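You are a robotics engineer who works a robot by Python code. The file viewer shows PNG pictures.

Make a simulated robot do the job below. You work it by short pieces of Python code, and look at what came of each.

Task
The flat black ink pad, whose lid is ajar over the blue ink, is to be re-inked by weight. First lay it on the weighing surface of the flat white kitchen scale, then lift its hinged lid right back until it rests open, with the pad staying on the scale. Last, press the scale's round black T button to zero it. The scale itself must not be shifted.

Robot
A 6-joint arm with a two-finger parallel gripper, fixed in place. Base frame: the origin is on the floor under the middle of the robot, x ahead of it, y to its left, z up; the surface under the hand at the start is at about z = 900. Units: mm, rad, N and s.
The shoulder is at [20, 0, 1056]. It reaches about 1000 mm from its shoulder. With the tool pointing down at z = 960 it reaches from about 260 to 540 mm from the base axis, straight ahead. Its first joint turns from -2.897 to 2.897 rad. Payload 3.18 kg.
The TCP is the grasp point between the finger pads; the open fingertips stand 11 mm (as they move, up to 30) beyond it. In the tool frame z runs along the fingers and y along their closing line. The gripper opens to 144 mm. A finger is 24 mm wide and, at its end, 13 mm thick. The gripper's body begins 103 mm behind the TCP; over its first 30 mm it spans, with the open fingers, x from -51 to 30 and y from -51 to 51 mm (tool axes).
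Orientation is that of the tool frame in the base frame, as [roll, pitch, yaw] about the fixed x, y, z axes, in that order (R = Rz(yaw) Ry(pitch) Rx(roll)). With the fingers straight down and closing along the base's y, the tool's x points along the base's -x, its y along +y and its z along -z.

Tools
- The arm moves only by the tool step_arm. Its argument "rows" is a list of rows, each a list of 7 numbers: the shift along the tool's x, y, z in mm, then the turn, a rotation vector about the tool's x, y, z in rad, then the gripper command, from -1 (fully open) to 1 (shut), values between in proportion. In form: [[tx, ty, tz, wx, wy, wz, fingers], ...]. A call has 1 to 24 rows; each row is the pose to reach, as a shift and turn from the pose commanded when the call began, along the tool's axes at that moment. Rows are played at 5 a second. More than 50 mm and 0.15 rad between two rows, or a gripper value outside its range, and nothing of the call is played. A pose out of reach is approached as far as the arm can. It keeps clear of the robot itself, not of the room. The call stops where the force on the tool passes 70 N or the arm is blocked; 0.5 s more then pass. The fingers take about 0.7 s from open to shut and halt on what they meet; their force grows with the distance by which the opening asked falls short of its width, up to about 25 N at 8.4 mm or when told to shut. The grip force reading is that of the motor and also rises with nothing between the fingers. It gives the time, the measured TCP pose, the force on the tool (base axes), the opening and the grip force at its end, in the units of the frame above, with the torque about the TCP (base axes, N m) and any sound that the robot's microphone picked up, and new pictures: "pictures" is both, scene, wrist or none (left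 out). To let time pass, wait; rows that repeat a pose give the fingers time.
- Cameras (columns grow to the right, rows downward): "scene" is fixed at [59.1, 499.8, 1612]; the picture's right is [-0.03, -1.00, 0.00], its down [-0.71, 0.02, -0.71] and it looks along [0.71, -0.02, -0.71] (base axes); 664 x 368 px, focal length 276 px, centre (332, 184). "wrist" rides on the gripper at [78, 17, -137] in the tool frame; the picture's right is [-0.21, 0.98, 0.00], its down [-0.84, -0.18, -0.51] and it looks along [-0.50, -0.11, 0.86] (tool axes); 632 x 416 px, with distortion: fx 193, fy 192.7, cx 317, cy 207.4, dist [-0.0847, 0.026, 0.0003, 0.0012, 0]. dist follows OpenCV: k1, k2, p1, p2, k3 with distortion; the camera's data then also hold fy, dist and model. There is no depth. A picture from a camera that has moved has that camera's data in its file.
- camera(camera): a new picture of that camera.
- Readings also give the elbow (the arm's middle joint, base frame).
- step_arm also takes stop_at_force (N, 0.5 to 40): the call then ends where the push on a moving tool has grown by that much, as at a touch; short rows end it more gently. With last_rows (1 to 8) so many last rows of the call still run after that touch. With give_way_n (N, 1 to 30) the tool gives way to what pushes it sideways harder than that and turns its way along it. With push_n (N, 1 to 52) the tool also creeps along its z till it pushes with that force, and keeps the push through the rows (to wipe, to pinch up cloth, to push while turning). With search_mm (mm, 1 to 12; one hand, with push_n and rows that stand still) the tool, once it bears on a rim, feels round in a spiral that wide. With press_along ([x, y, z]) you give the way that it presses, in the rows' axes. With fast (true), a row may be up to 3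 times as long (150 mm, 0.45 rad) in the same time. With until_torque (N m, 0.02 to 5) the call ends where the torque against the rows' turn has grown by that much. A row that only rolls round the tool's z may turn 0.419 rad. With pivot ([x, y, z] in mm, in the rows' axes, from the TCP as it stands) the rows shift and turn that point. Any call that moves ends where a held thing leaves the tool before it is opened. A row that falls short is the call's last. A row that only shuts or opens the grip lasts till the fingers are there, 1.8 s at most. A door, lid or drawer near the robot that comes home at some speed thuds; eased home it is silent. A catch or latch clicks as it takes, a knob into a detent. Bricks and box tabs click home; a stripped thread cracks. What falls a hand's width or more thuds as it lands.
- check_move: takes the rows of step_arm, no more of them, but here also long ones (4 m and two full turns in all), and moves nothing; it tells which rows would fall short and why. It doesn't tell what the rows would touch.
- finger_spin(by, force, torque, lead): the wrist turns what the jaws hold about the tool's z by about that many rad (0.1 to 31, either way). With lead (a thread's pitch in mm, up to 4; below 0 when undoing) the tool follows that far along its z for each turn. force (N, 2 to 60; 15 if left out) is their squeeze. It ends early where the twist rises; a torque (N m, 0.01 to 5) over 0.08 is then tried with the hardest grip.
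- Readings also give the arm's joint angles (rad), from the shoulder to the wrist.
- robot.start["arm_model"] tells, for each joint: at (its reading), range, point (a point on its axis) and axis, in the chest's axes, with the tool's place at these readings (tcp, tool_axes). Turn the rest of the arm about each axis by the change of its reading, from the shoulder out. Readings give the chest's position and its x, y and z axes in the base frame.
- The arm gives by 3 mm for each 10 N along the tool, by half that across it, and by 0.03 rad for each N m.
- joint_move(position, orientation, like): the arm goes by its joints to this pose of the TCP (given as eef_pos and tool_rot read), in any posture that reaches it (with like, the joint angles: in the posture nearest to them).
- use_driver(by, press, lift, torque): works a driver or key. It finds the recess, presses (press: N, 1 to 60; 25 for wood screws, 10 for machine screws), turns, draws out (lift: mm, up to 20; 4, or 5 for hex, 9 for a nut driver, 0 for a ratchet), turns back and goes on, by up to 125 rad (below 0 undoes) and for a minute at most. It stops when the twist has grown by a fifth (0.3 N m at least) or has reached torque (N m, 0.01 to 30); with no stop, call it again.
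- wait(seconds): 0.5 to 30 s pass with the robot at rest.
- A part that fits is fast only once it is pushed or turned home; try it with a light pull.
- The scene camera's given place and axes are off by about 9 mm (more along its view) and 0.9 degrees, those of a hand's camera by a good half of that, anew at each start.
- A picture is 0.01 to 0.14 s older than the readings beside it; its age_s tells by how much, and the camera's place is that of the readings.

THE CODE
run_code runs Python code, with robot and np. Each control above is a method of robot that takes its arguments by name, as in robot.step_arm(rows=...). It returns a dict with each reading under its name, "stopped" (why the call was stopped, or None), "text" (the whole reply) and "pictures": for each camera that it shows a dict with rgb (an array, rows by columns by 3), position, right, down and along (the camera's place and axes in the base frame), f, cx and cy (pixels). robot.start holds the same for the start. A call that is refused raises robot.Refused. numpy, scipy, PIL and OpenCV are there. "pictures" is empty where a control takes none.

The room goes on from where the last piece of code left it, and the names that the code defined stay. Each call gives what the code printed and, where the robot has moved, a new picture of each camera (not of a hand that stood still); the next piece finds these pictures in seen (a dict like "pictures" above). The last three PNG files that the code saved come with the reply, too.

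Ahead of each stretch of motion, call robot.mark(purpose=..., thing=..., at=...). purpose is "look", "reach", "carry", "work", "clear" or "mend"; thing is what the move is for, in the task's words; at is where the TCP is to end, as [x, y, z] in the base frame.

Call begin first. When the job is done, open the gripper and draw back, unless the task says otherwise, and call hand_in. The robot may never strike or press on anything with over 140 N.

Request:
begin()

```text
The code runs in /workdir/runs/start0.
t: 0.0
eef_pos: [320.3, -9.4, 957.1]
tool_rot: [3.141, -0.001, 3.14]
force: [-0.3, 0.3, 0.3]
moment: [0.01, 0.03, -0.02]
grip_width: 143.4
finger_force: 0.1
joint angles: [0.031, 0.023, 0.0, 2.393, 0.0, 0.726, -0.03]
elbow: [65.7, 0.6, 1450.1]
chest position: [0.9, 0.3, 1055.0]
chest axes: [[1.0, 0.0, 0.0], [0.0, 1.0, 0.0], [0.0, 0.0, 1.0]]
at 0 s; pictures: scene, wrist
```

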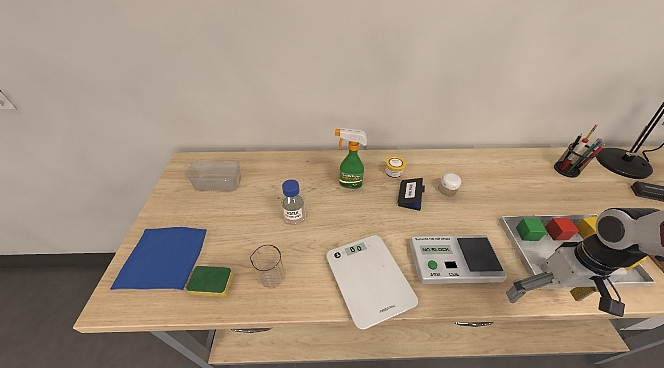

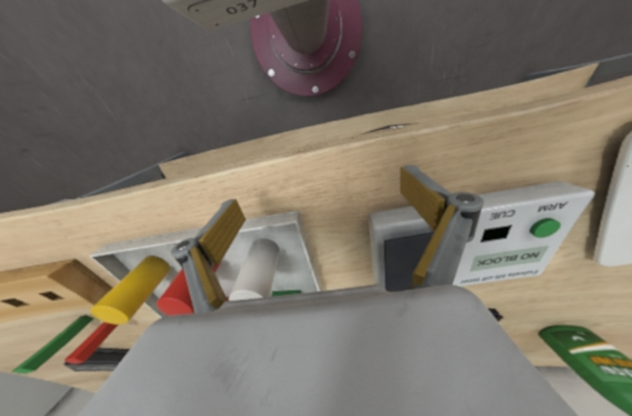

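```python
from PIL import Image
import cv2
print(robot.start.keys())
for k,v in robot.start.items():
    if k not in('pictures',): print(k,v)
for c,p in robot.start['pictures'].items():
    print(c,{k:v for k,v in p.items() if k!='rgb'})
def zoom(p,x0,y0,x1,y1,s,name):
    im=Image.fromarray(p['rgb'][y0:y1,x0:x1]).resize(((x1-x0)*s,(y1-y0)*s),Image.BICUBIC); im.save(name)
S0=robot.start['pictures']['scene']
zoom(S0,375,150,475,225,10,'a.png')
zoom(S0,315,225,435,335,8,'b.png')
zoom(S0,270,110,664,368,3,'c.png')
```

```text
dict_keys(['stopped', 'text', 't', 'eef_pos', 'tool_rot', 'force', 'moment', 'grip_width', 'finger_force', 'joint angles', 'elbow', 'chest position', 'chest axes', 'pictures', 'arm_model'])
stopped None
text t: 0.0
eef_pos: [320.3, -9.4, 957.1]
tool_rot: [3.141, -0.001, 3.14]
force: [-0.3, 0.3, 0.3]
moment: [0.01, 0.03, -0.02]
grip_width: 143.4
finger_force: 0.1
joint angles: [0.031, 0.023, 0.0, 2.393, 0.0, 0.726, -0.03]
elbow: [65.7, 0.6, 1450.1]
chest position: [0.9, 0.3, 1055.0]
chest axes: [[1.0, 0.0, 0.0], [0.0, 1.0, 0.0], [0.0, 0.0, 1.0]]
t 0.0
eef_pos [320.3, -9.4, 957.1]
tool_rot [3.141, -0.001, 3.14]
force [-0.3, 0.3, 0.3]
moment [0.01, 0.03, -0.02]
grip_width 143.4
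finger_force 0.1
joint angles [0.031, 0.023, 0.0, 2.393, 0.0, 0.726, -0.03]
elbow [65.7, 0.6, 1450.1]
chest position [0.9, 0.3, 1055.0]
chest axes [[1.0, 0.0, 0.0], [0.0, 1.0, 0.0], [0.0, 0.0, 1.0]]
arm_model {'at': [0.03054, 0.02217, 0.0, 2.3932, -0.00017, 0.72606, -0.03037], 'range': [[-2.86234, 2.86234], [-1.46608, 2.05949], [0.0, 0.0], [0.03491, 2.56563], [-2.86234, 2.86234], [-2.00713, 0.95993], [-3.00197, 3.00197]], 'point': [[20.0, 0.0, -168.4], [20.0, 0.0, 0.0], [22.6, -0.1, 118.0], [67.0, -1.4, 392.5], [167.1, -4.5, 337.4], [319.0, -9.2, 166.3], [319.0, -9.2, 96.3]], 'axis': [[0.0, 0.0, -1.0], [0.0306, 0.9995, 0.0], [0.0, 0.0, 0.0], [0.0306, 0.9995, 0.0], [0.6637, -0.0203, -0.7477], [0.0305, 0.9995, -0.0001], [0.0001, -0.0001, -1.0]], 'slides': [False, False, False, False, False, False, False], 'tcp': [319.0, -9.2, -99.7], 'tool_axes': [[-1.0, 0.0001, -0.0001], [0.0001, 1.0, -0.0001], [0.0001, -0.0001, -1.0]]}
scene {'position': array([  59.1,  499.8, 1612. ]), 'right': array([-0.0252, -0.9997,  0.    ]), 'down': array([-0.7054,  0.0178, -0.7085]), 'along': array([ 0.7083, -0.0179, -0.7057]), 'f': 276.2, 'cx': 332.0, 'cy': 184.0, 'age_s': 0.091}
wrist {'position': array([ 241.9,    7. , 1092.6]), 'right': array([ 2.092e-01,  9.779e-01, -1.000e-04]), 'down': array([ 0.8423, -0.1802,  0.508 ]), 'along': array([ 0.4967, -0.1063, -0.8614]), 'f': 193.0, 'cx': 317.0, 'cy': 207.4, 'fy': 192.7, 'dist': array([-0.0847,  0.026 ,  0.0003,  0.0012,  0.    ]), 'model': 'radial', 'age_s': 0.102}
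at 0 s; pictures: a.png, b.png, c.png
```

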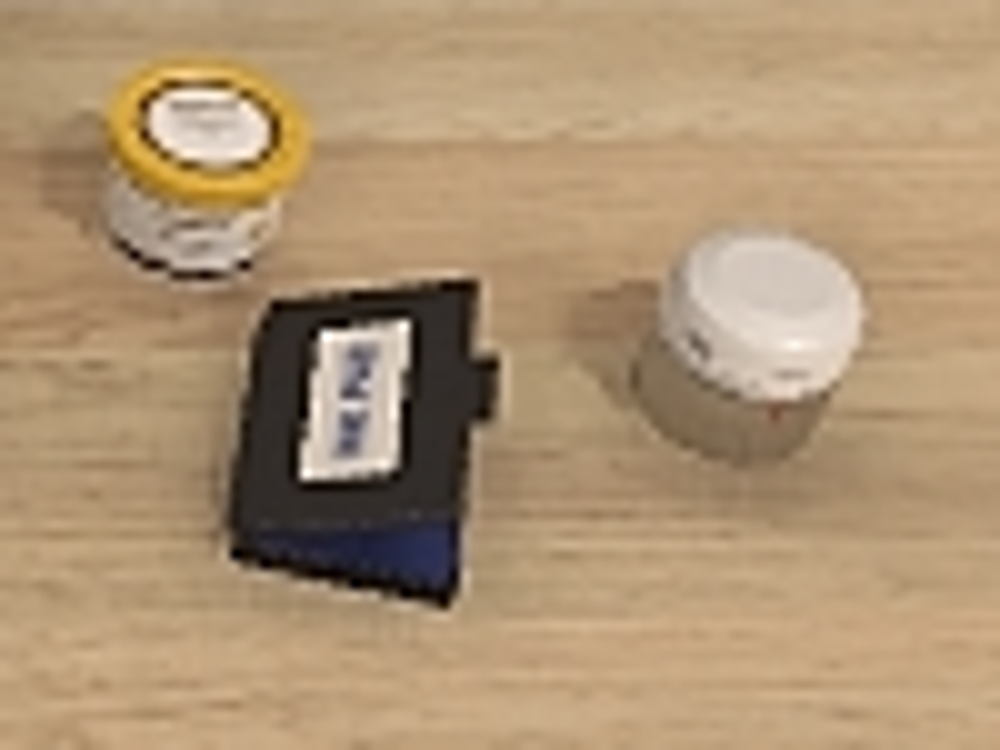

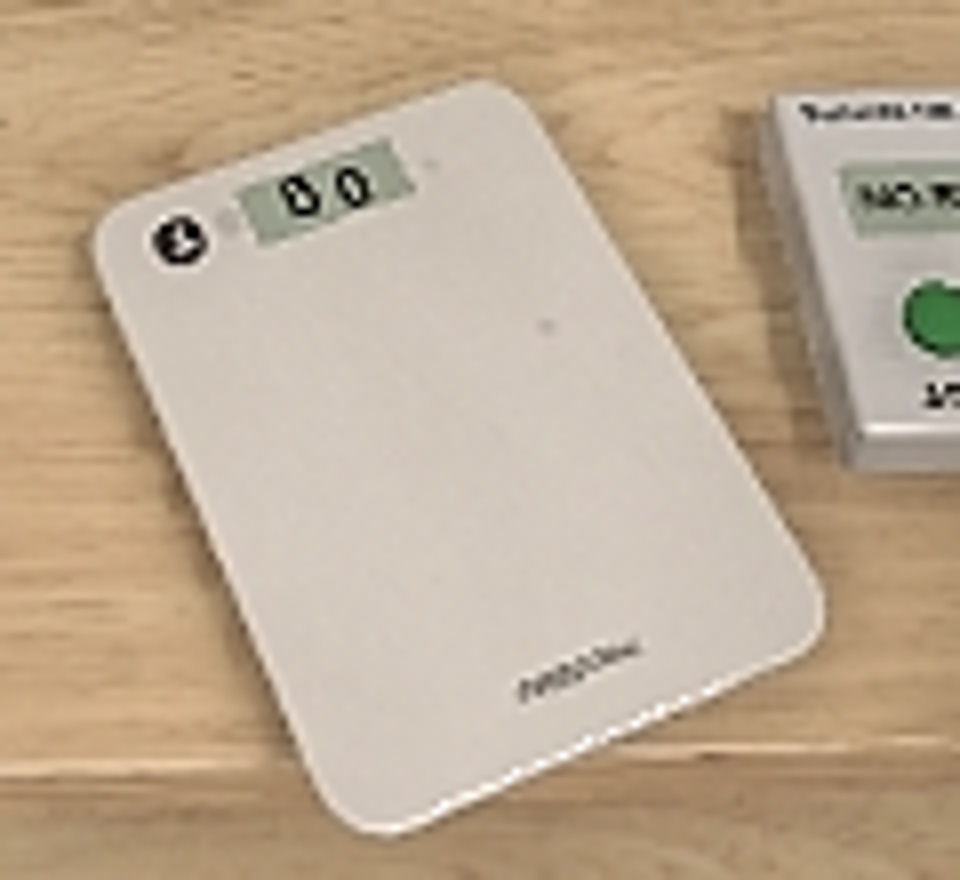

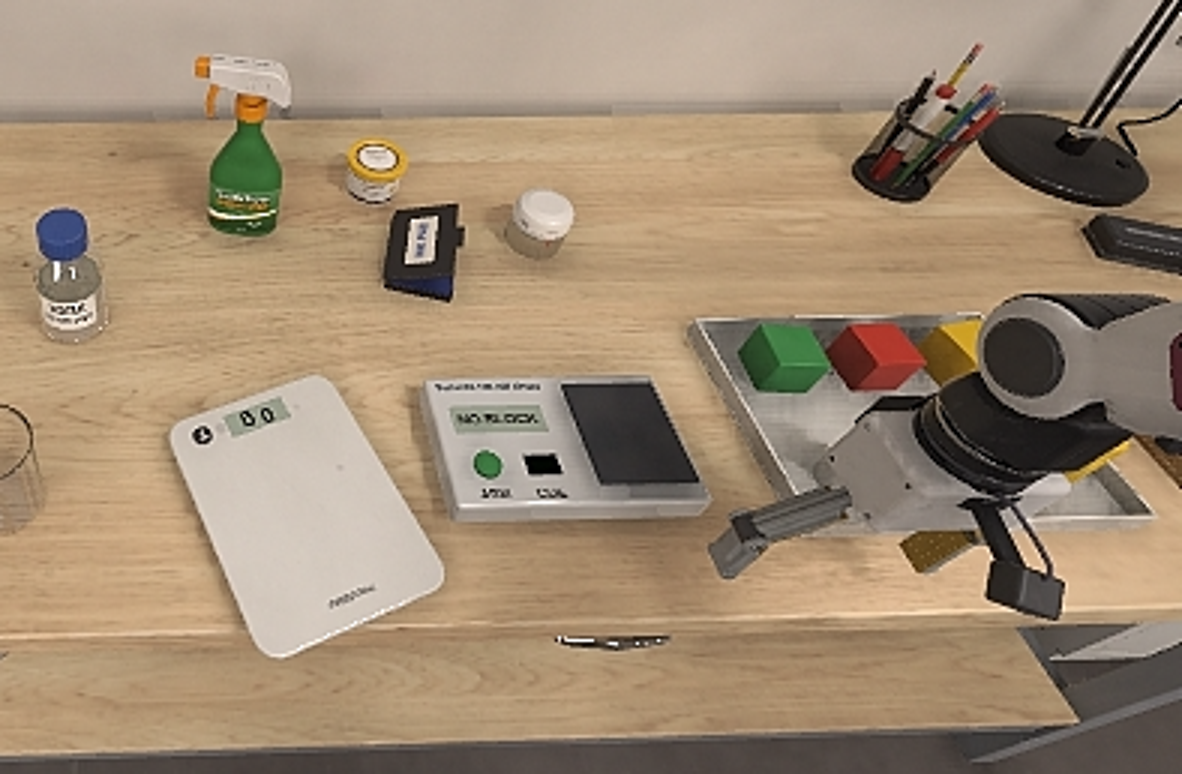

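```python
from scipy.spatial.transform import Rotation as Rot
def ray(p,u,v):
    if 'dist' in p:
        K=np.array([[p['f'],0,p['cx']],[0,p['fy'],p['cy']],[0,0,1]])
        x,y=cv2.undistortPointsIter(np.array([[[u,v]]],float),K,np.array(p['dist']),None,None,(3,100,1e-9))[0,0]
    else: x,y=(u-p['cx'])/p['f'],(v-p['cy'])/p['f']
    d=x*p['right']+y*p['down']+p['along']; return np.array(p['position']),d/np.linalg.norm(d)
def onz(p,u,v,z):
    o,d=ray(p,u,v); return o+d*(z-o[2])/d[2]
def proj(p,P):
    q=np.array(P,float)-p['position']; x,y,z=q@p['right'],q@p['down'],q@p['along']; x/=z;y/=z
    if 'dist' in p:
        k1,k2,p1,p2,k3=p['dist'];r=x*x+y*y;s=1+k1*r+k2*r*r+k3*r**3
        x,y=x*s+2*p1*x*y+p2*(r+2*x*x),y*s+p1*(r+2*y*y)+2*p2*x*y
        return np.array([p['cx']+p['f']*x,p['cy']+p['fy']*y])
    return np.array([p['cx']+p['f']*x,p['cy']+p['f']*y])
def tri(*obs):
    A=np.zeros((3,3));b=np.zeros(3);R=[]
    for p,u,v in obs:
        o,d=ray(p,u,v);M=np.eye(3)-np.outer(d,d);A+=M;b+=M@o;R.append((o,M))
    P=np.linalg.solve(A,b);return P.round(1),[round(float(np.linalg.norm(M@(P-o))),1) for o,M in R]
W0=robot.start['pictures']['wrist']
print('green',tri((S0,432.3,264.6),(W0,545,228)))
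print('cue',tri((S0,451,264.6),(W0,495.5,234)))
zoom(W0,316,100,632,416,3,'a.png')
zoom(W0,0,100,316,416,3,'b.png')
zoom(S0,490,190,664,330,6,'c.png')
```

```text
green (array([416.9, 224.8, 937. ]), [6.5, 6.5])
cue (array([416.5, 174.3, 934.7]), [6.9, 6.9])
at 0 s; pictures: a.png, b.png, c.png
```

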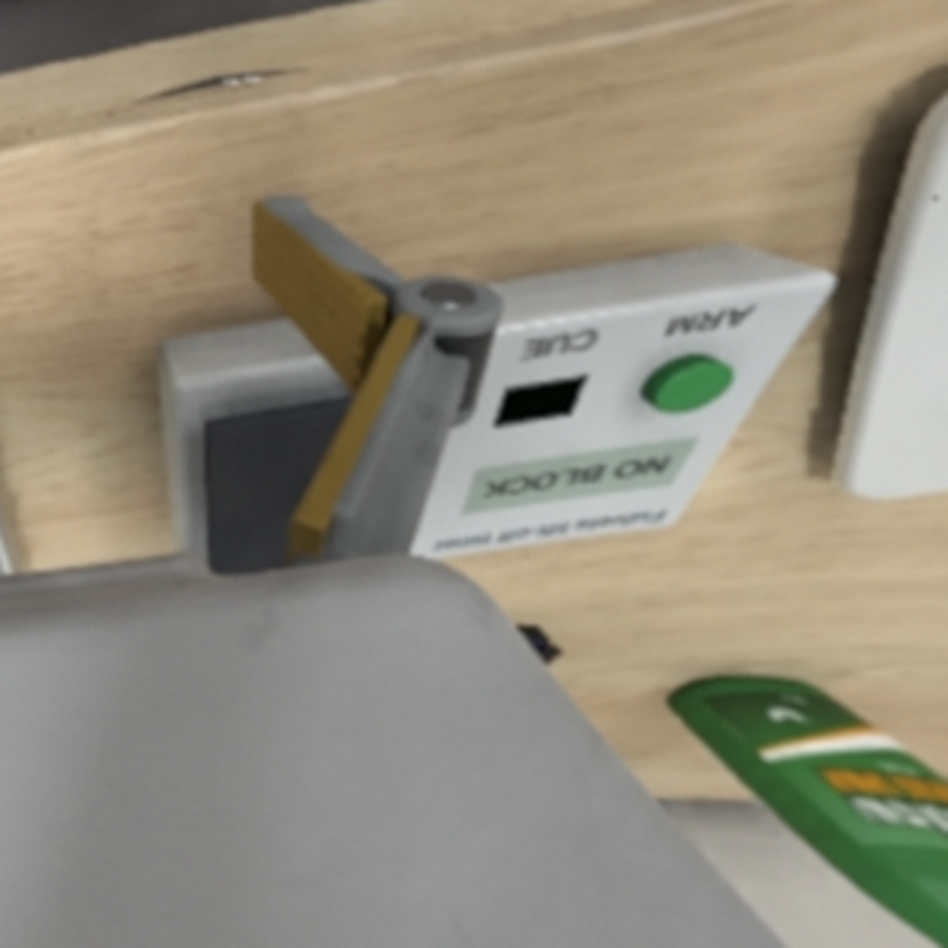

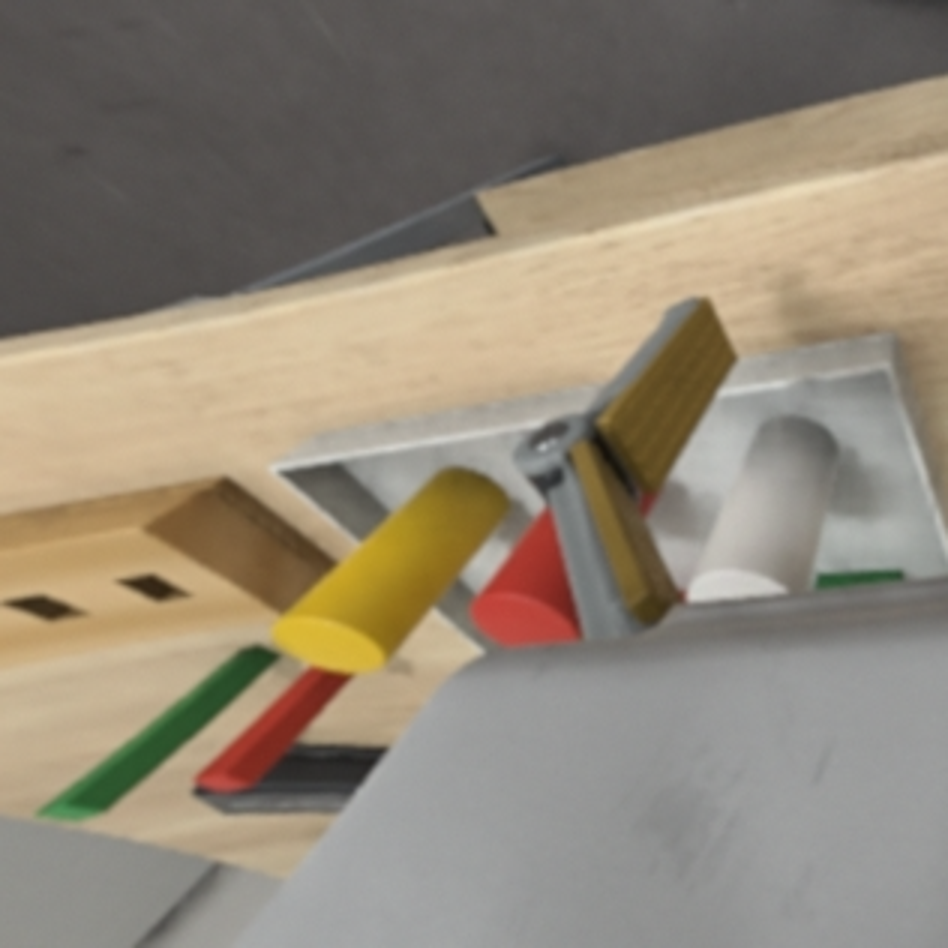

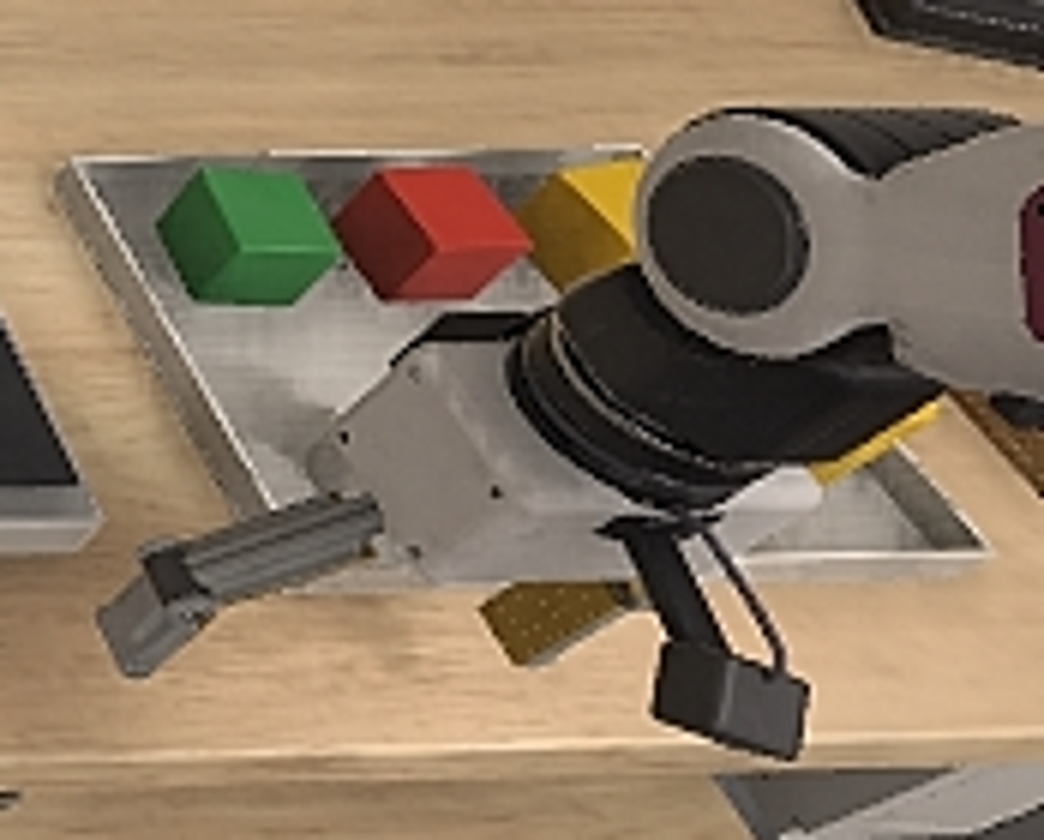

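```python
np.set_printoptions(precision=3,suppress=True)
def A_(x,y): return 375+x/10-.5,150+y/10-.5
def B_(x,y): return 315+x/8-.5,225+y/8-.5
for n,(x,y,z) in dict(nl=(228,560,900),nr=(452,610,900),hn=(232,530,912),hf=(268,302,912),lidn=(462,515,945),lidf=(478,280,945),tab=(500,390,950),jar=(735,400,900),tub=(190,225,900)).items(): print(n,onz(S0,*A_(x,y),z))
for n,(x,y,z) in dict(fl=(80,215,918),fr=(505,65,918),nr=(845,635,918),nl=(350,855,918),T=(180,240,918),d1=(235,188,918),d2=(390,138,918),d3=(418,192,918),d4=(262,248,918)).items(): print(n,onz(S0,*B_(x,y),z))
print('spray',onz(S0,351,182,900),'bottle',onz(S0,294,217,900),'beaker',onz(S0,272,277,900))
print('box',onz(S0,412,237,933),onz(S0,421,279,933),onz(S0,506,276,933),onz(S0,486,236,933))
print('edge',onz(S0,300,323,900),onz(S0,500,318,900),onz(S0,400,149,900))
for t in ([320.3,62.6,946],[320.3,-81.4,946]): print(proj(S0,t),proj(W0,t))
```

```text
nl [664.963 263.169 900.   ]
nr [641.287 192.776 900.   ]
hn [667.925 263.255 912.   ]
hf [777.53  228.729 912.   ]
lidn [643.745 199.059 945.   ]
lidf [752.852 165.676 945.   ]
tab [694.448 174.532 950.   ]
jar [735.353  67.14  900.   ]
tub [832.728 245.273 900.   ]
fl [483.238 510.534 918.   ]
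fr [543.771 349.452 918.   ]
nr [329.046 274.352 918.   ]
nl [270.114 433.577 918.   ]
T [472.262 475.177 918.   ]
d1 [492.926 454.518 918.   ]
d2 [512.609 396.341 918.   ]
d3 [489.607 388.652 918.   ]
d4 [468.347 446.34  918.   ]
spray [782.386 411.585 900.   ] bottle [624.382 609.496 900.   ] beaker [418.212 654.574 900.   ]
box [515.429 254.515 933.   ] [386.341 260.988 933.   ] [388.948  37.065 933.   ] [513.427  36.973 933.   ]
edge [297.864 571.439 900.   ] [297.066  80.961 900.   ] [974.052 191.981 900.   ]
[511.383 300.604] [401.458 185.439]
[570.442 299.088] [240.722 215.562]
at 0 s; pictures: none, as the robot has not moved
```

```python
from scipy.optimize import least_squares
AM=robot.start['arm_model'];CH=np.array(robot.start['chest position'])
q0=np.array(AM['at']);RG=np.array(AM['range']);J=[0,1,3,4,5,6]
def fk(q,pts=False):
    R=np.eye(3);t=np.zeros(3);P=[]
    for i in range(7):
        p=np.array(AM['point'][i]);P.append(R@p+t+CH)
        if i==2: continue
        a=np.array(AM['axis'][i]);a/=np.linalg.norm(a);Ri=Rot.from_rotvec(a*(q[i]-q0[i])).as_matrix()
        t=t+R@(p-Ri@p);R=R@Ri
    out=(R@np.array(AM['tcp'])+t+CH,R@np.array(AM['tool_axes']).T)
    return out+(P,) if pts else out
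def ik(P,R,qs,lim=False):
    def f(x):
        q=np.zeros(7);q[J]=x;p,r=fk(q);return np.r_[p-P,300*Rot.from_matrix(r@R.T).as_rotvec()]
    s=least_squares(f,np.array(qs)[J]);q=np.zeros(7);q[J]=s.x
    return q,np.linalg.norm(s.fun),bool(np.all(q>=RG[:,0]-1e-6) and np.all(q<=RG[:,1]+1e-6))
RD=np.diag([-1.,1,-1])
def ori(az,tilt,roll=0,side=0):
    return Rot.from_euler('z',az,degrees=True).as_matrix()@Rot.from_euler('x',side,degrees=True).as_matrix()@Rot.from_euler('y',-tilt,degrees=True).as_matrix()@RD@Rot.from_euler('z',roll,degrees=True).as_matrix()
print(ori(0,30))
for az,P in ((-17.5,[695,215,912]),(72.5,[710,210,912]),(20,[385,375,930]),(44,[385,375,930]),(45,[472,475,945])):
    print(az,P)
    for tl in (0,10,15,20,25,30,35,40,50):
        q,e,ok=ik(np.array(P),ori(az,tl),[-.3,.8,0,1.3,0,.7,0]);print('  ',tl,q,round(e,1),ok)
```

```text
[[-0.866  0.     0.5  ]
 [ 0.     1.     0.   ]
 [-0.5    0.    -0.866]]
-17.5 [695, 215, 912]
   0 [-0.308  1.109  0.     0.629 -0.     1.404  0.614] 0.0 False
   10 [-0.348  0.945  0.     0.98  -0.12   1.081  0.703] 0.0 False
   15 [-0.369  0.891  0.     1.105 -0.2    0.949  0.775] 0.0 True
   20 [-0.391  0.848  0.     1.213 -0.302  0.831  0.873] 0.0 True
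   25 [-0.413  0.814  0.     1.309 -0.432  0.728  1.001] 0.0 True
   30 [-0.436  0.79   0.     1.395 -0.598  0.643  1.169] 0.0 True
   35 [-0.458  0.774  0.     1.47  -0.804  0.583  1.379] 0.0 True
   40 [-0.48   0.765  0.     1.537 -1.041  0.555  1.622] 0.0 True
   50 [-0.522  0.773  0.     1.646 -1.506  0.601  2.103] 0.0 True
72.5 [710, 210, 912]
   0 [-0.296  1.217  0.     0.4   -0.     1.525 -0.97 ] 0.0 False
   10 [-0.241  1.045  0.     0.773  0.158  1.236 -1.07 ] 0.0 False
   15 [-0.212  0.999  0.     0.883  0.25   1.14  -1.144] 0.0 False
   20 [-0.184  0.965  0.     0.974  0.353  1.061 -1.233] 0.0 False
   25 [-0.155  0.941  0.     1.051  0.467  0.998 -1.337] 0.0 False
   30 [-0.127  0.925  0.     1.118  0.591  0.952 -1.453] 0.0 True
   35 [-0.1    0.916  0.     1.175  0.722  0.923 -1.578] 0.0 True
   40 [-0.073  0.915  0.     1.224  0.856  0.912 -1.707] 0.0 True
   50 [-0.025  0.932  0.     1.299  1.114  0.94  -1.958] 0.0 True
20 [385, 375, 930]
   0 [-0.8    0.537  0.     1.699 -0.     0.906  0.451] 0.0 True
   10 [-0.842  0.456  0.     1.858 -0.131  0.678  0.589] 0.0 True
   15 [-0.865  0.423  0.     1.933 -0.239  0.569  0.704] 0.0 True
   20 [-0.89   0.397  0.     2.006 -0.4    0.468  0.875] 0.0 True
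   25 [-0.916  0.378  0.     2.075 -0.646  0.386  1.133] 0.0 True
   30 [-0.943  0.366  0.     2.141 -1.     0.339  1.502] 0.0 True
   35 [-0.971  0.363  0.     2.203  1.735 -0.345 -1.214] 0.0 True
   40 [-0.999  0.369  0.     2.26   1.393 -0.406 -0.85 ] 0.0 True
   50 [-1.056  0.411  0.     2.358  1.016 -0.625 -0.416] 0.0 True
44 [385, 375, 930]
   0 [-0.8    0.537  0.     1.699 -0.     0.906  0.032] 0.0 True
   10 [-0.803  0.446  0.     1.876 -0.01   0.646  0.042] 0.0 True
   15 [-0.805  0.408  0.     1.96  -0.019  0.512  0.052] 0.0 True
   20 [-0.807  0.376  0.     2.042 -0.036  0.375  0.07 ] 0.0 True
   25 [-0.808  0.351  0.     2.121  3.068 -0.234 -3.033] 0.0 False
   30 [-0.811  0.334  0.     2.197 -0.24   0.09   0.276] 0.0 True
   35 [-0.813  0.326  0.     2.269  0.386 -0.069 -0.348] 0.0 True
   40 [-0.815  0.328  0.     2.336  0.138 -0.222 -0.099] 0.0 True
   50 [-0.82   0.367  0.     2.455  0.076 -0.554 -0.031] 0.0 True
45 [472, 475, 945]
   0 [-0.811  0.862  0.     1.033 -0.     1.246  0.026] 0.0 False
   10 [-0.813  0.728  0.     1.306 -0.006  0.933  0.031] 0.0 True
   15 [-0.814  0.675  0.     1.422 -0.01   0.782  0.035] 0.0 True
   20 [-0.815  0.63   0.     1.53  -0.017  0.632  0.042] 0.0 True
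   25 [-0.816  0.593  0.     1.629 -0.028  0.483  0.053] 0.0 True
   30 [-0.817  0.564  0.     1.722 -0.049  0.333  0.074] 0.0 True
   35 [-0.819  0.543  0.     1.807 -0.106  0.182  0.131] 0.0 True
   40 [-0.82   0.53   0.     1.886  2.473 -0.036 -2.447] 0.0 True
   50 [-0.823  0.532  0.     2.021  0.101 -0.285 -0.073] 0.0 True
at 0 s; pictures: none, as the robot has not moved
```

```python
from scipy.interpolate import PchipInterpolator, CubicSpline
from scipy.spatial.transform import Slerp
def poseof(r): return np.array(r['eef_pos'],float),Rot.from_euler('xyz',r['tool_rot']).as_matrix()
ST=dict(P=poseof(robot.start)[0],R=poseof(robot.start)[1],w=144.,q=np.array(robot.start['joint angles']))
def torows(poses):
    P0,R0=ST['P'],ST['R']
    return [[float(x) for x in np.r_[R0.T@(np.array(P)-P0),Rot.from_matrix(R0.T@R).as_rotvec(),np.clip(1-w/72,-1,1)]] for P,R,w in poses]
def path(pts,R=None,w=None,n=8,ease=True):
    R=ST['R'] if R is None else R; w=ST['w'] if w is None else w
    X=np.array([ST['P']]+[np.array(p,float) for p in pts]);s=np.r_[0,np.cumsum(np.linalg.norm(np.diff(X,axis=0),axis=1)+1e-6)];s/=s[-1]
    f=PchipInterpolator(s,X);sl=Slerp([0,1],Rot.from_matrix([ST['R'],R]))
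    t=np.arange(1,n+1)/n
    if ease: t=0.4*t+0.6*(t*t*(3-2*t))
    t=np.clip(t,0,1)
    return [(f(a),sl(a).as_matrix(),ST['w']+(w-ST['w'])*a) for a in t]
def chk(poses,v=False):
    q=ST['q'];ok_=True
    for P,R,w in poses:
        q,e,ok=ik(P,R,q);ok_&=ok and e<1
        if v or not ok: print(np.round(P,1),q,round(e,1),ok)
    return ok_
def go(poses,**k):
    r=robot.step_arm(rows=torows(poses),**k)
    ST['P'],ST['R'],ST['w']=np.array(poses[-1][0],float),poses[-1][1],poses[-1][2];ST['q']=np.array(r['joint angles'])
    if r['stopped']: ST['P'],ST['R']=poseof(r)
    print(r['text'].split('elbow')[0],'stopped:',r['stopped'],'cmd',ST['P']);return r
ps=path([[335,-2,1035],[410,40,1078],[520,110,1075]],ori(-8,14),108,12)
print(chk(ps,True));print(robot.check_move(rows=torows(ps))['text'])
```

```text
[320.9  -9.1 973.6] [ 0.031 -0.018  0.     2.369  0.     0.781 -0.024] 0.0 True
[323.6  -7.8 996. ] [ 0.026 -0.061  0.     2.334 -0.001  0.842 -0.008] 0.0 True
[ 329.3   -4.9 1020.1] [ 0.014 -0.097  0.     2.288 -0.004  0.904  0.016] 0.0 True
[ 338.3   -0.3 1040.5] [-0.004 -0.116  0.     2.24  -0.008  0.948  0.049] 0.0 True
[ 359.7   11.4 1059.9] [-0.043 -0.099  0.     2.163 -0.016  0.983  0.107] 0.0 False
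[ 389.9   28.4 1074.5] [-0.093 -0.05   0.     2.069 -0.028  1.003  0.177] 0.0 False
[ 418.4   45.  1078. ] [-0.136  0.005  0.     2.    -0.043  0.992  0.242] 0.0 False
[ 444.4   60.9 1077.9] [-0.173  0.06   0.     1.941 -0.06   0.975  0.302] 0.0 False
[ 468.8   76.3 1077.5] [-0.205  0.112  0.     1.881 -0.078  0.963  0.356] 0.0 False
[ 490.4   90.3 1076.8] [-0.232  0.16   0.     1.826 -0.094  0.954  0.403] 0.0 True
[ 507.9  101.9 1075.9] [-0.253  0.2    0.     1.778 -0.108  0.949  0.439] 0.0 True
[ 520.  110. 1075.] [-0.266  0.229  0.     1.744 -0.118  0.947  0.464] 0.0 True
False
would fall short: row 5, 6, 7 (row 5: joint 5 at its end (1 is at the shoulder); short by 9.0 mm and 0.0 rad; another posture of the arm reaches the last pose)
at 0 s; pictures: scene, wrist
```

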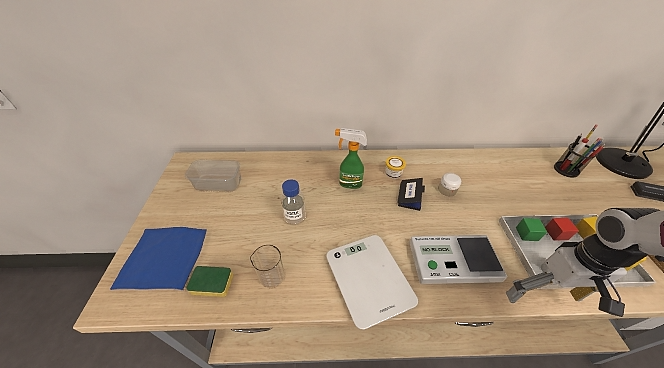

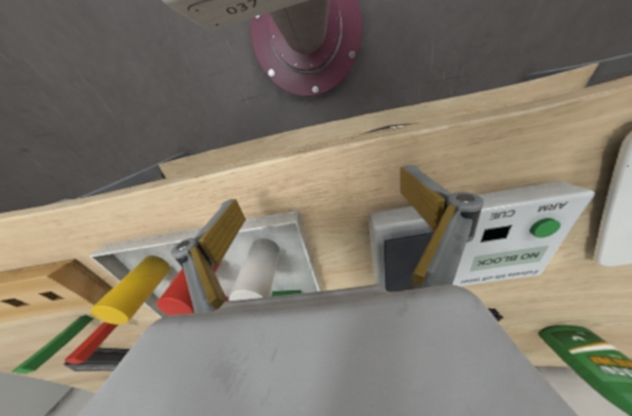

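```python
b=onz(W0,155,268,903);print(b,[ (z,onz(W0,110,314,z)) for z in (970,980,990,1000)])
ps=path([[335,-2,1035],[410,40,1072],[530,115,1068]],ori(-8,19),108,12)
assert chk(ps)
robot.mark(purpose='reach',thing='ink pad',at=[700,213,928])
r=go(ps,pictures='both');W1=r['pictures']['wrist'];S1=r['pictures']['scene'];r1=r
zoom(W1,0,0,632,416,2,'a.png')
```

```text
[ 403.813 -277.474  903.   ] [(970, array([ 407.695, -288.01 ,  970.   ])), (980, array([ 394.172, -263.947,  980.   ])), (990, array([ 380.648, -239.884,  990.   ])), (1000, array([ 367.125, -215.821, 1000.   ]))]
t: 3.0
eef_pos: [527.5, 114.9, 1067.3]
tool_rot: [-3.139, 0.329, 3.003]
force: [-0.6, 0.2, -1.0]
moment: [-0.06, -0.01, 0.03]
grip_width: 109.7
finger_force: 0.0
joint angles: [-0.293, 0.216, 0.0, 1.81, -0.188, 0.822, 0.541]
 stopped: None cmd [ 530.  115. 1068.]
at 3 s; pictures: scene, wrist, a.png
```

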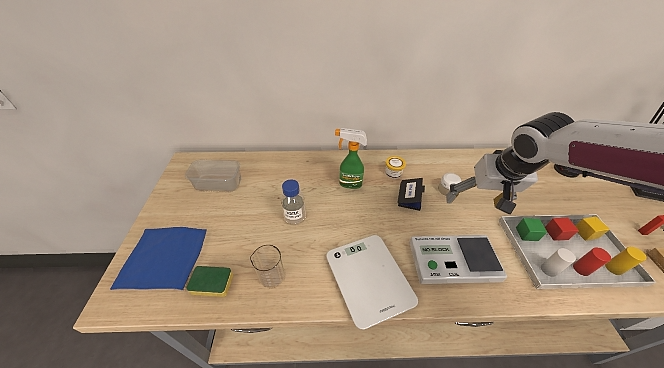

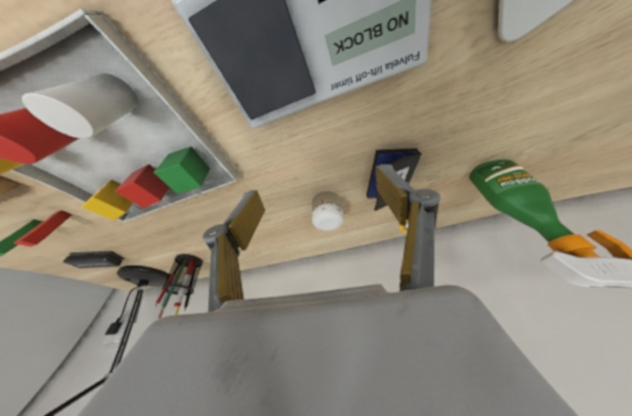

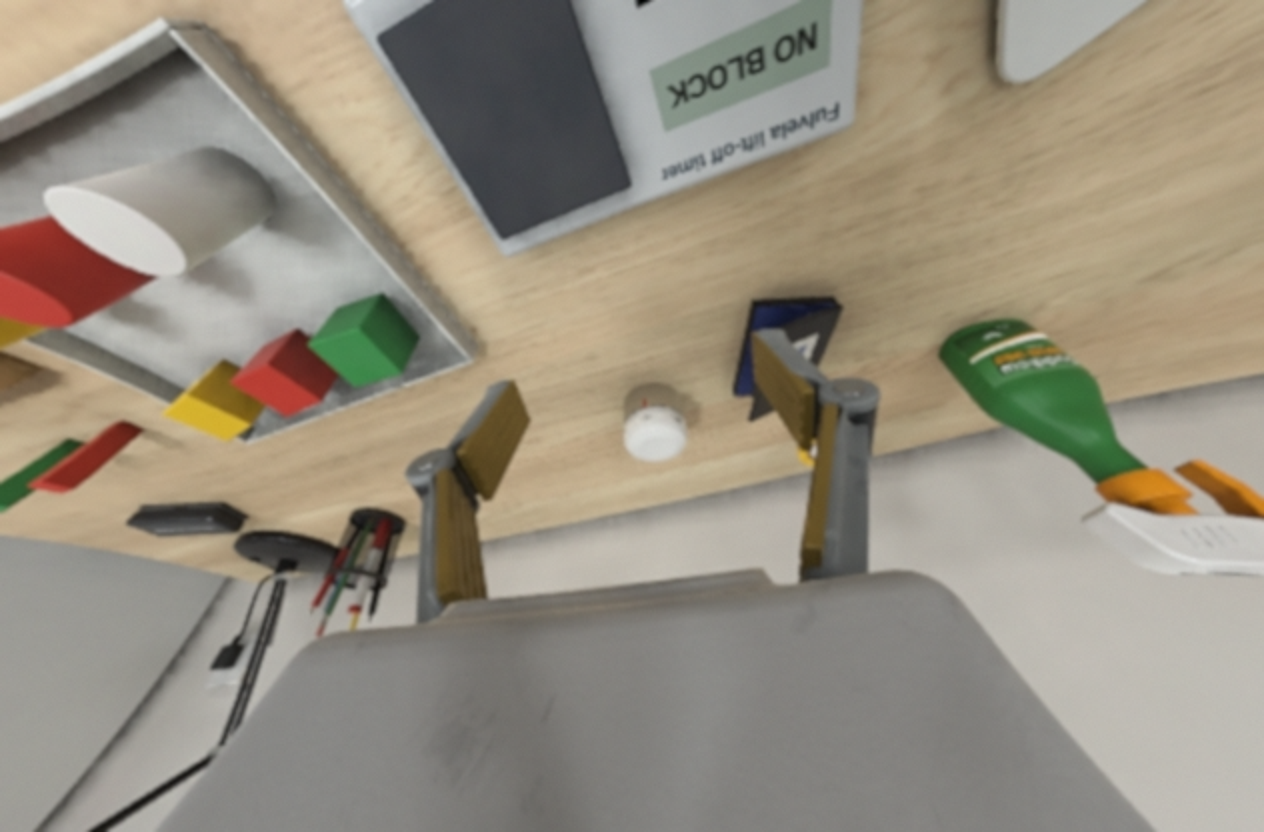

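```python
W1=robot.camera(camera='wrist')['pictures']['wrist']
for u,v in ((375.5,149),(417.5,148),(366,196)): print(onz(W1,u,v,900),onz(W1,u,v,910))
ps=path([[600,180,1050],[660,218,1005]],ori(-17.5,19),108,7)
assert chk(ps)
r=go(ps);r2=r
W2=robot.camera(camera='wrist')['pictures']['wrist']
zoom(W2,220,110,440,280,5,'a.png')
zoom(W1,340,130,450,230,8,'b.png')
```

```text
[617.933 198.086 900.   ] [610.48  196.212 910.   ]
[641.993 267.473 900.   ] [633.655 263.047 910.   ]
[725.197 165.873 900.   ] [713.8   165.183 910.   ]
[ 648.3  211.9 1016.2] [-0.41   0.637  0.     1.289 -0.256  0.974  0.819] 0.0 False
[ 660.  218. 1005.] [-0.413  0.684  0.     1.237 -0.26   0.983  0.837] 0.0 False
Traceback (most recent call last):
  File "code7", line 5, in <module>
    assert chk(ps)
           ~~~^^^^
AssertionError
at 3 s; pictures: none, as the robot has not moved
```

```python
ps=path([[590,185,1048],[632,226,1003]],ori(-17.5,22),108,7)
assert chk(ps)
r=go(ps);r2=r
c=robot.camera(camera='wrist');W2=c['pictures']['wrist'];print(c['text'])
zoom(W2,220,90,440,260,5,'a.png')
zoom(W1,340,130,450,230,8,'b.png')
```

```text
t: 5.1
eef_pos: [631.7, 227.2, 1001.0]
tool_rot: [-3.141, 0.384, 2.837]
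force: [0.1, 0.0, 0.2]
moment: [-0.01, 0.03, -0.01]
grip_width: 109.7
finger_force: 0.2
joint angles: [-0.461, 0.609, 0.0, 1.4, -0.344, 0.88, 0.953]
 stopped: None cmd [ 632.  226. 1003.]
taken
at 5 s; pictures: scene, wrist, a.png, b.png
```

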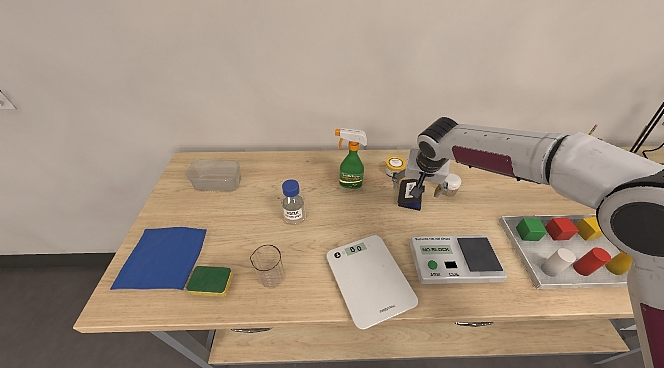

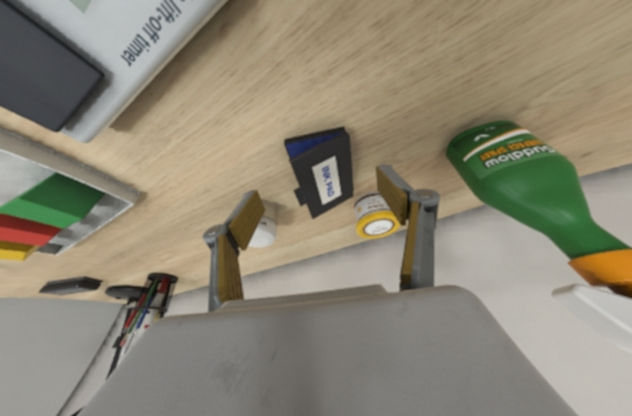

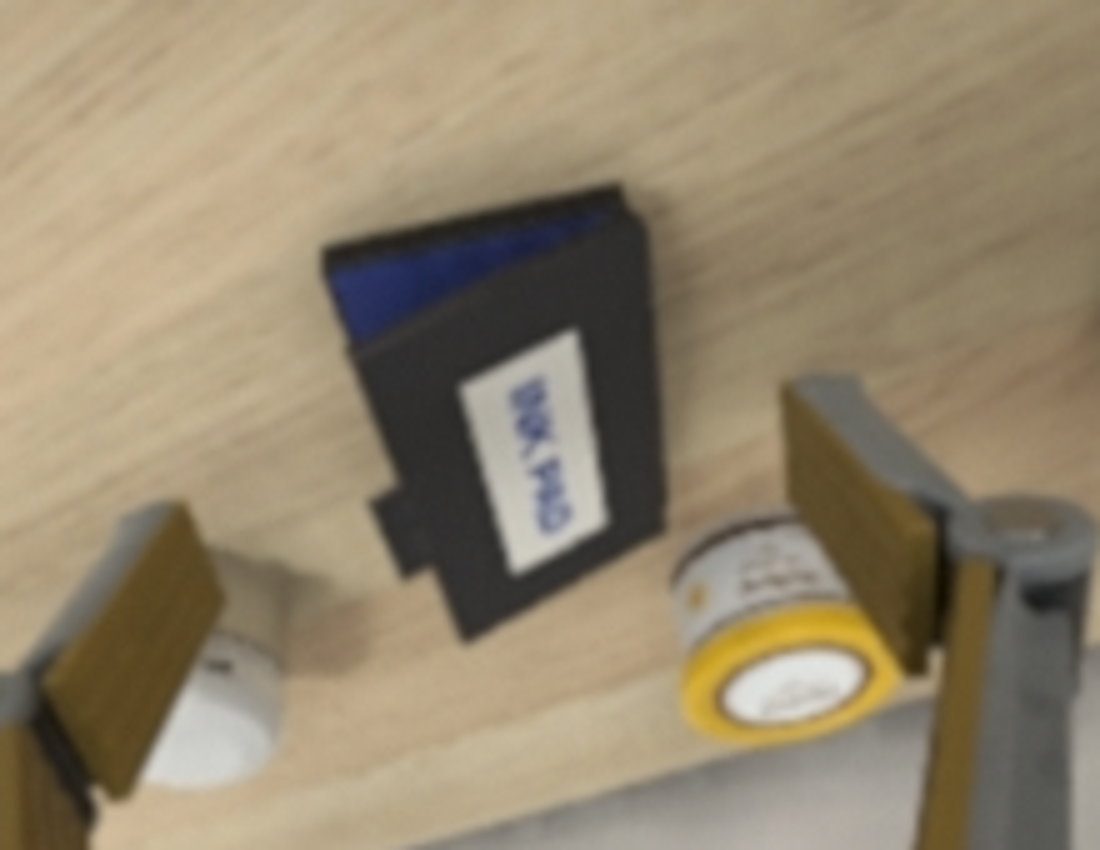

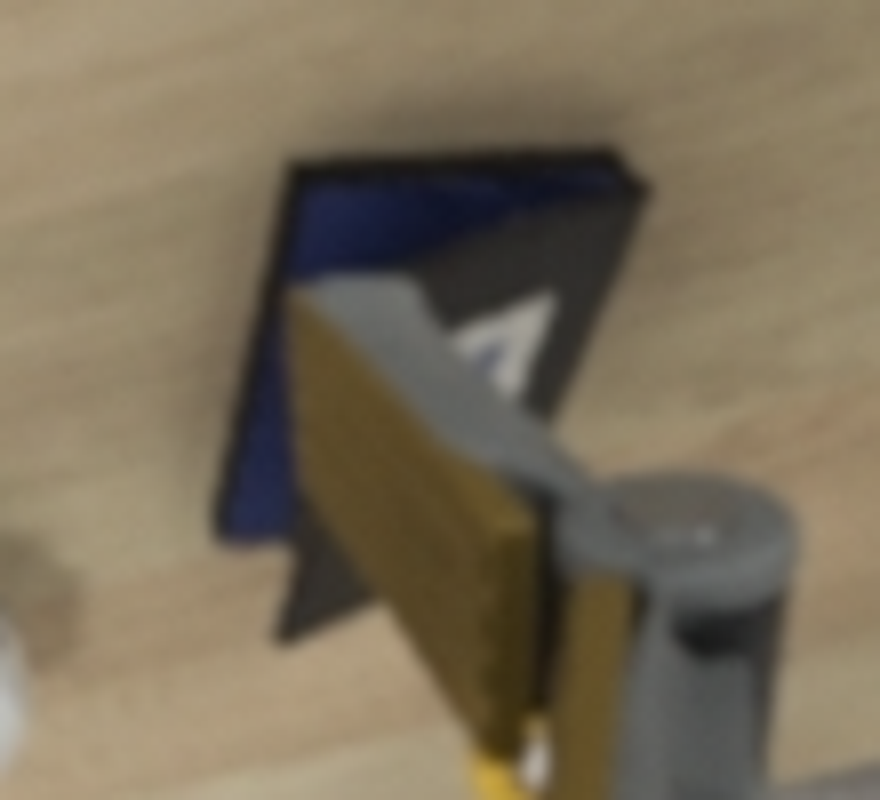

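```python
def avg(cam,n=6):
    ps=[robot.camera(camera=cam)['pictures'][cam] for _ in range(n)]
    p=dict(ps[-1]);p['rgb']=np.mean([a['rgb'].astype(float) for a in ps],0).round().astype(np.uint8);return p
W2=avg('wrist');S2=avg('scene')
print(W2['position'],W2['along'])
def projN(p,P):
    q=P-p['position']; x,y,z=q@p['right'],q@p['down'],q@p['along']; x=x/z;y=y/z
    if 'dist' in p:
        k1,k2,p1,p2,k3=p['dist'];r=x*x+y*y;s=1+k1*r+k2*r*r+k3*r**3
        x,y=x*s+2*p1*x*y+p2*(r+2*x*x),y*s+p1*(r+2*y*y)+2*p2*x*y
    u=p['cx']+p['f']*x;v=p['cy']+p.get('fy',p['f'])*y
    u=np.where(z>0,u,-99)
    return np.stack([u,v],-1)
def top(p,z,x0=280,x1=980,y0=-200,y1=600,s=1):
    X,Y=np.meshgrid(np.arange(x1,x0,-1/s),np.arange(y1,y0,-1/s),indexing='ij')
    uv=projN(p,np.stack([X,Y,np.full(X.shape,float(z))],-1)).astype(np.float32)
    return cv2.remap(p['rgb'],uv[...,0],uv[...,1],cv2.INTER_CUBIC)
Image.fromarray(np.vstack([np.hstack([top(W0,900),top(W1,900)]),np.hstack([top(W2,900),top(S1,900)])])).save('a.png')
def montage(items,name,R=14,s=10,cols=5):
    T=[]
    for i,(p,u,v) in enumerate(items):
        M=np.array([[1/s,0,u-R],[0,1/s,v-R]],float)
        im=cv2.warpAffine(p['rgb'],M,(2*R*s,2*R*s),flags=cv2.INTER_CUBIC|cv2.WARP_INVERSE_MAP)
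        c=R*s;cv2.circle(im,(c,c),2,(255,0,0),-1);cv2.putText(im,str(i),(4,20),0,.7,(255,0,255),2);im[0]=255;im[:,0]=255;T.append(im)
    while len(T)%cols:T.append(T[0]*0)
    Image.fromarray(np.vstack([np.hstack(T[i:i+cols]) for i in range(0,len(T),cols)])).save(name)
montage([(W0,400,167),(W0,400,191),(W0,234.5,199),(W0,245,218),(W0,465.5,198),(W2,375.5,166.5),(W2,377,190),(W2,256.5,190),(W2,264.5,210),(W2,424,193.5)],'b.png')
```

```text
[ 520.3  278.2 1099. ] [ 0.715 -0.337 -0.612]
at 5 s; pictures: a.png, b.png
```

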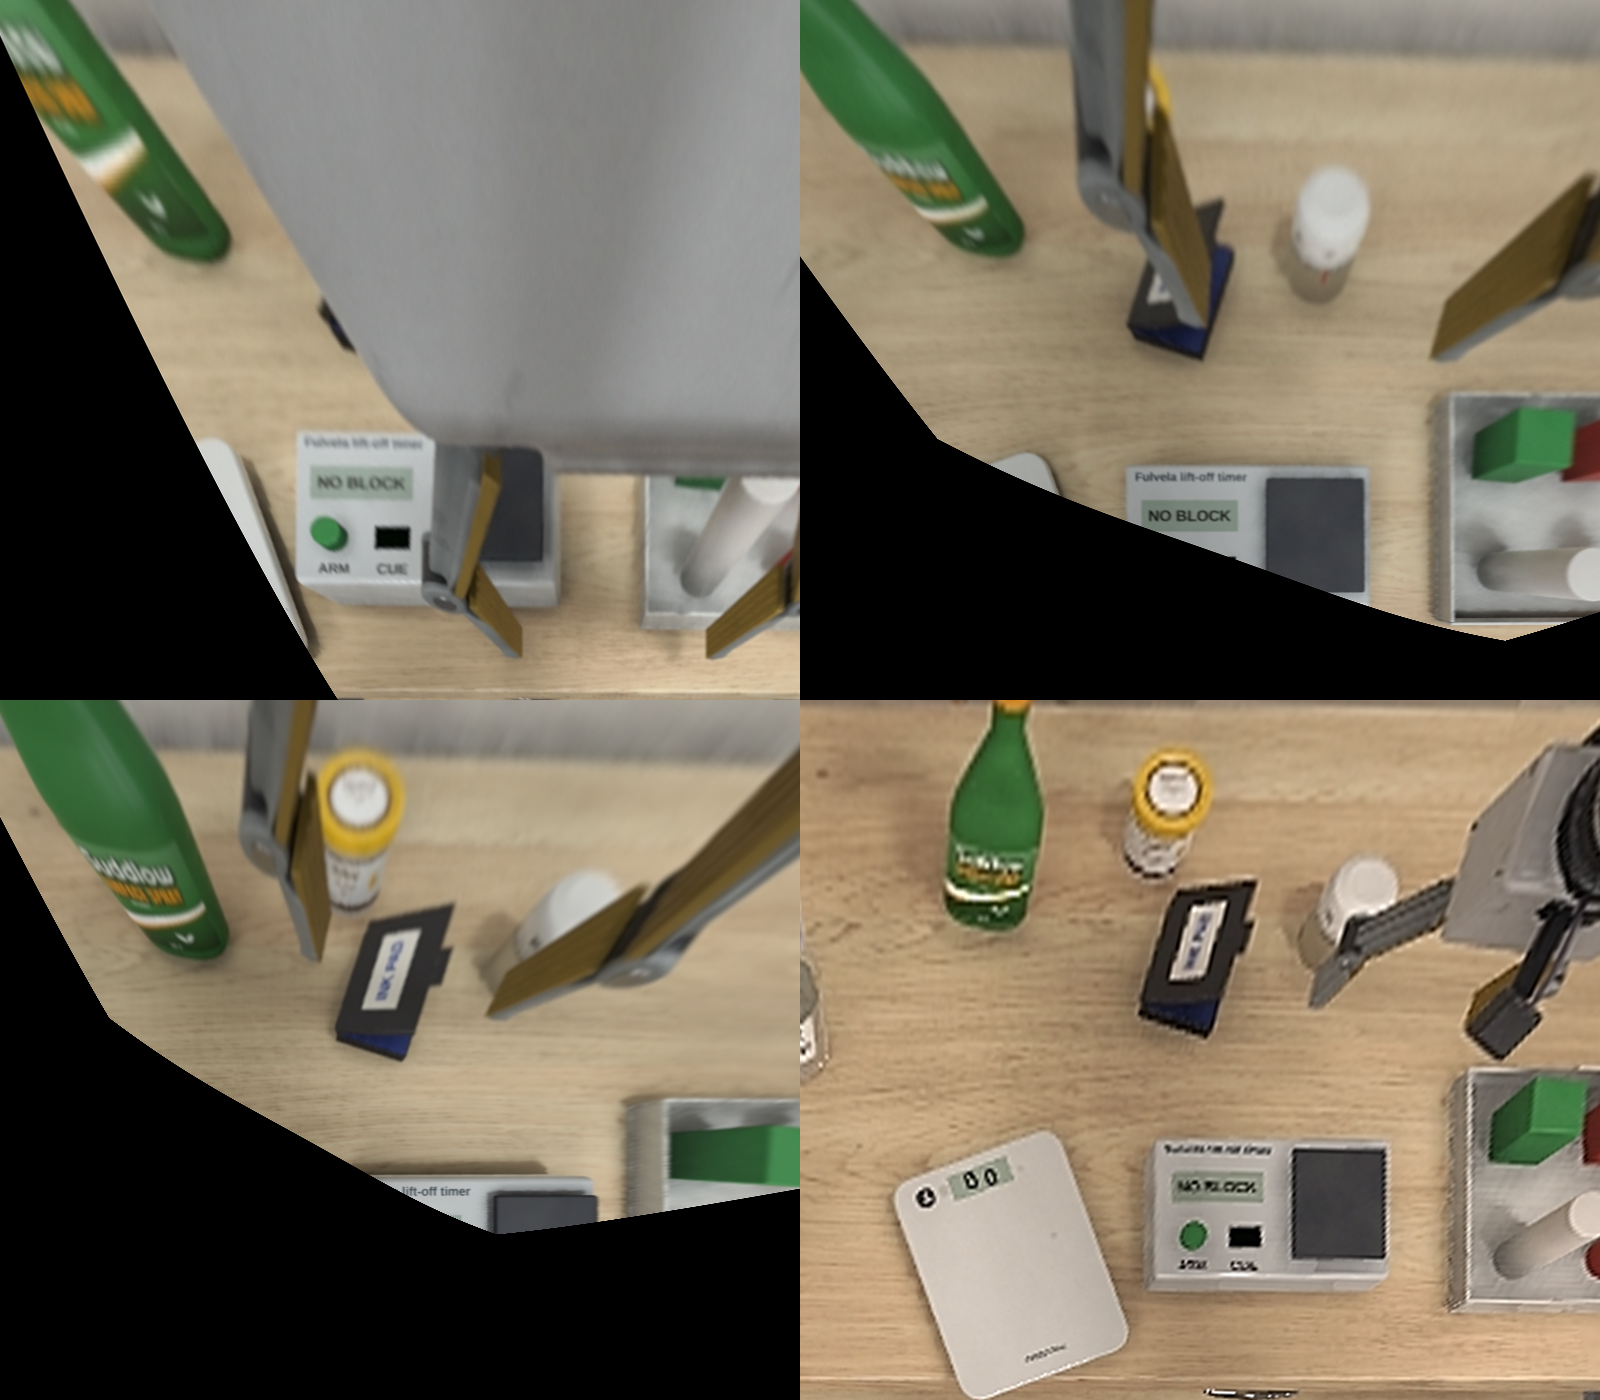

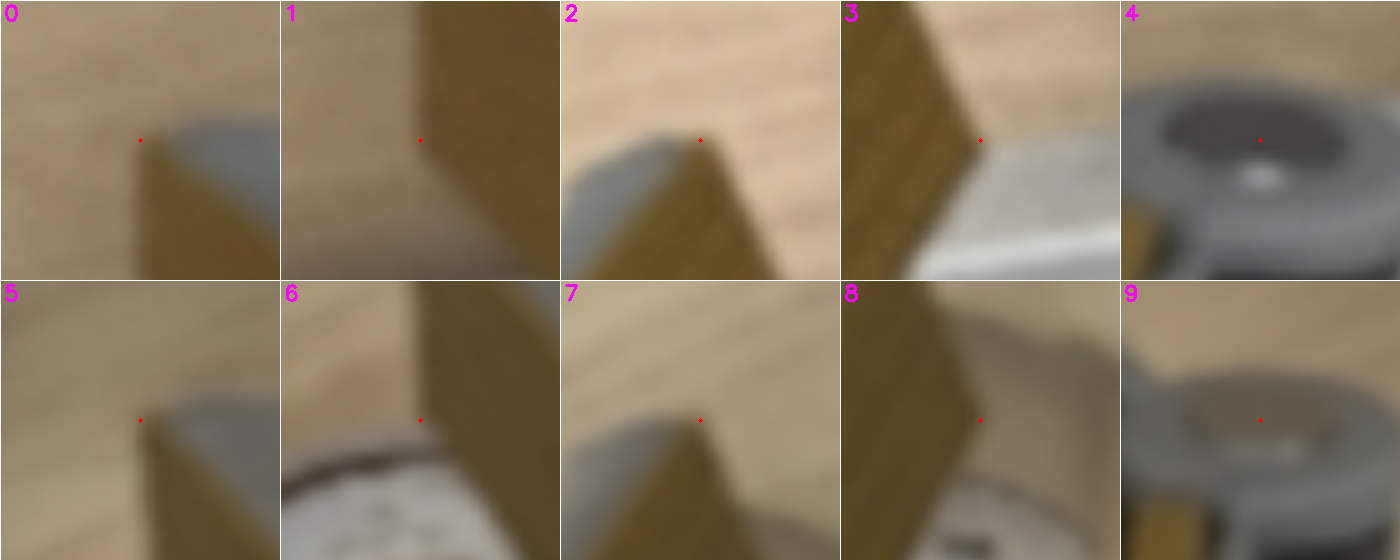

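```python
OB=[('A','W1',375.5,149.3),('A','W2',284,139),('A','S1',419.7,210.3),
('B','W1',416.5,148),('B','W2',343.8,126),('B','S1',397.5,205.5),('B','W0',493.5,307),
('C','W1',373.8,210.5),('C','W2',313,218.5),('C','S1',422.3,177.5),
('D','W1',421.3,153),('D','W2',349,134.5),('D','W0',503,317),
('E','W1',251.5,119.5),('E','W2',57,131),('E','S1',486,237.5),
('F','W1',315.5,93),('F','W2',103,74),('F','S1',457,237.5),
('G','W0',384,240.5),('G','W1',188.5,18),('G','S1',502.5,270.5),
('N1','W0',470,271),('N1','W1',332,65),('N1','S1',450.5,245),
('N2','W0',475,256),('N2','W1',324.5,35),('N2','S1',453,253.5),
('N3','W0',539,262),('N3','W1',415,33),('N3','S1',419.5,245),
('T1','W1',236,180),('T1','W2',134,204),('T1','S1',502,216),
('T2','W0',296,223),('T2','W1',85,15),('T2','S1',541,285),
('GB','W0',546,227.5),('GB','S1',432.3,264.3),('CU','W0',496,233.5),('CU','S1',450.6,264.4)]
montage([(globals()[c],u,v) for n,c,u,v in OB],'a.png',R=9,s=10,cols=8)
```

```text
at 5 s; pictures: a.png
```

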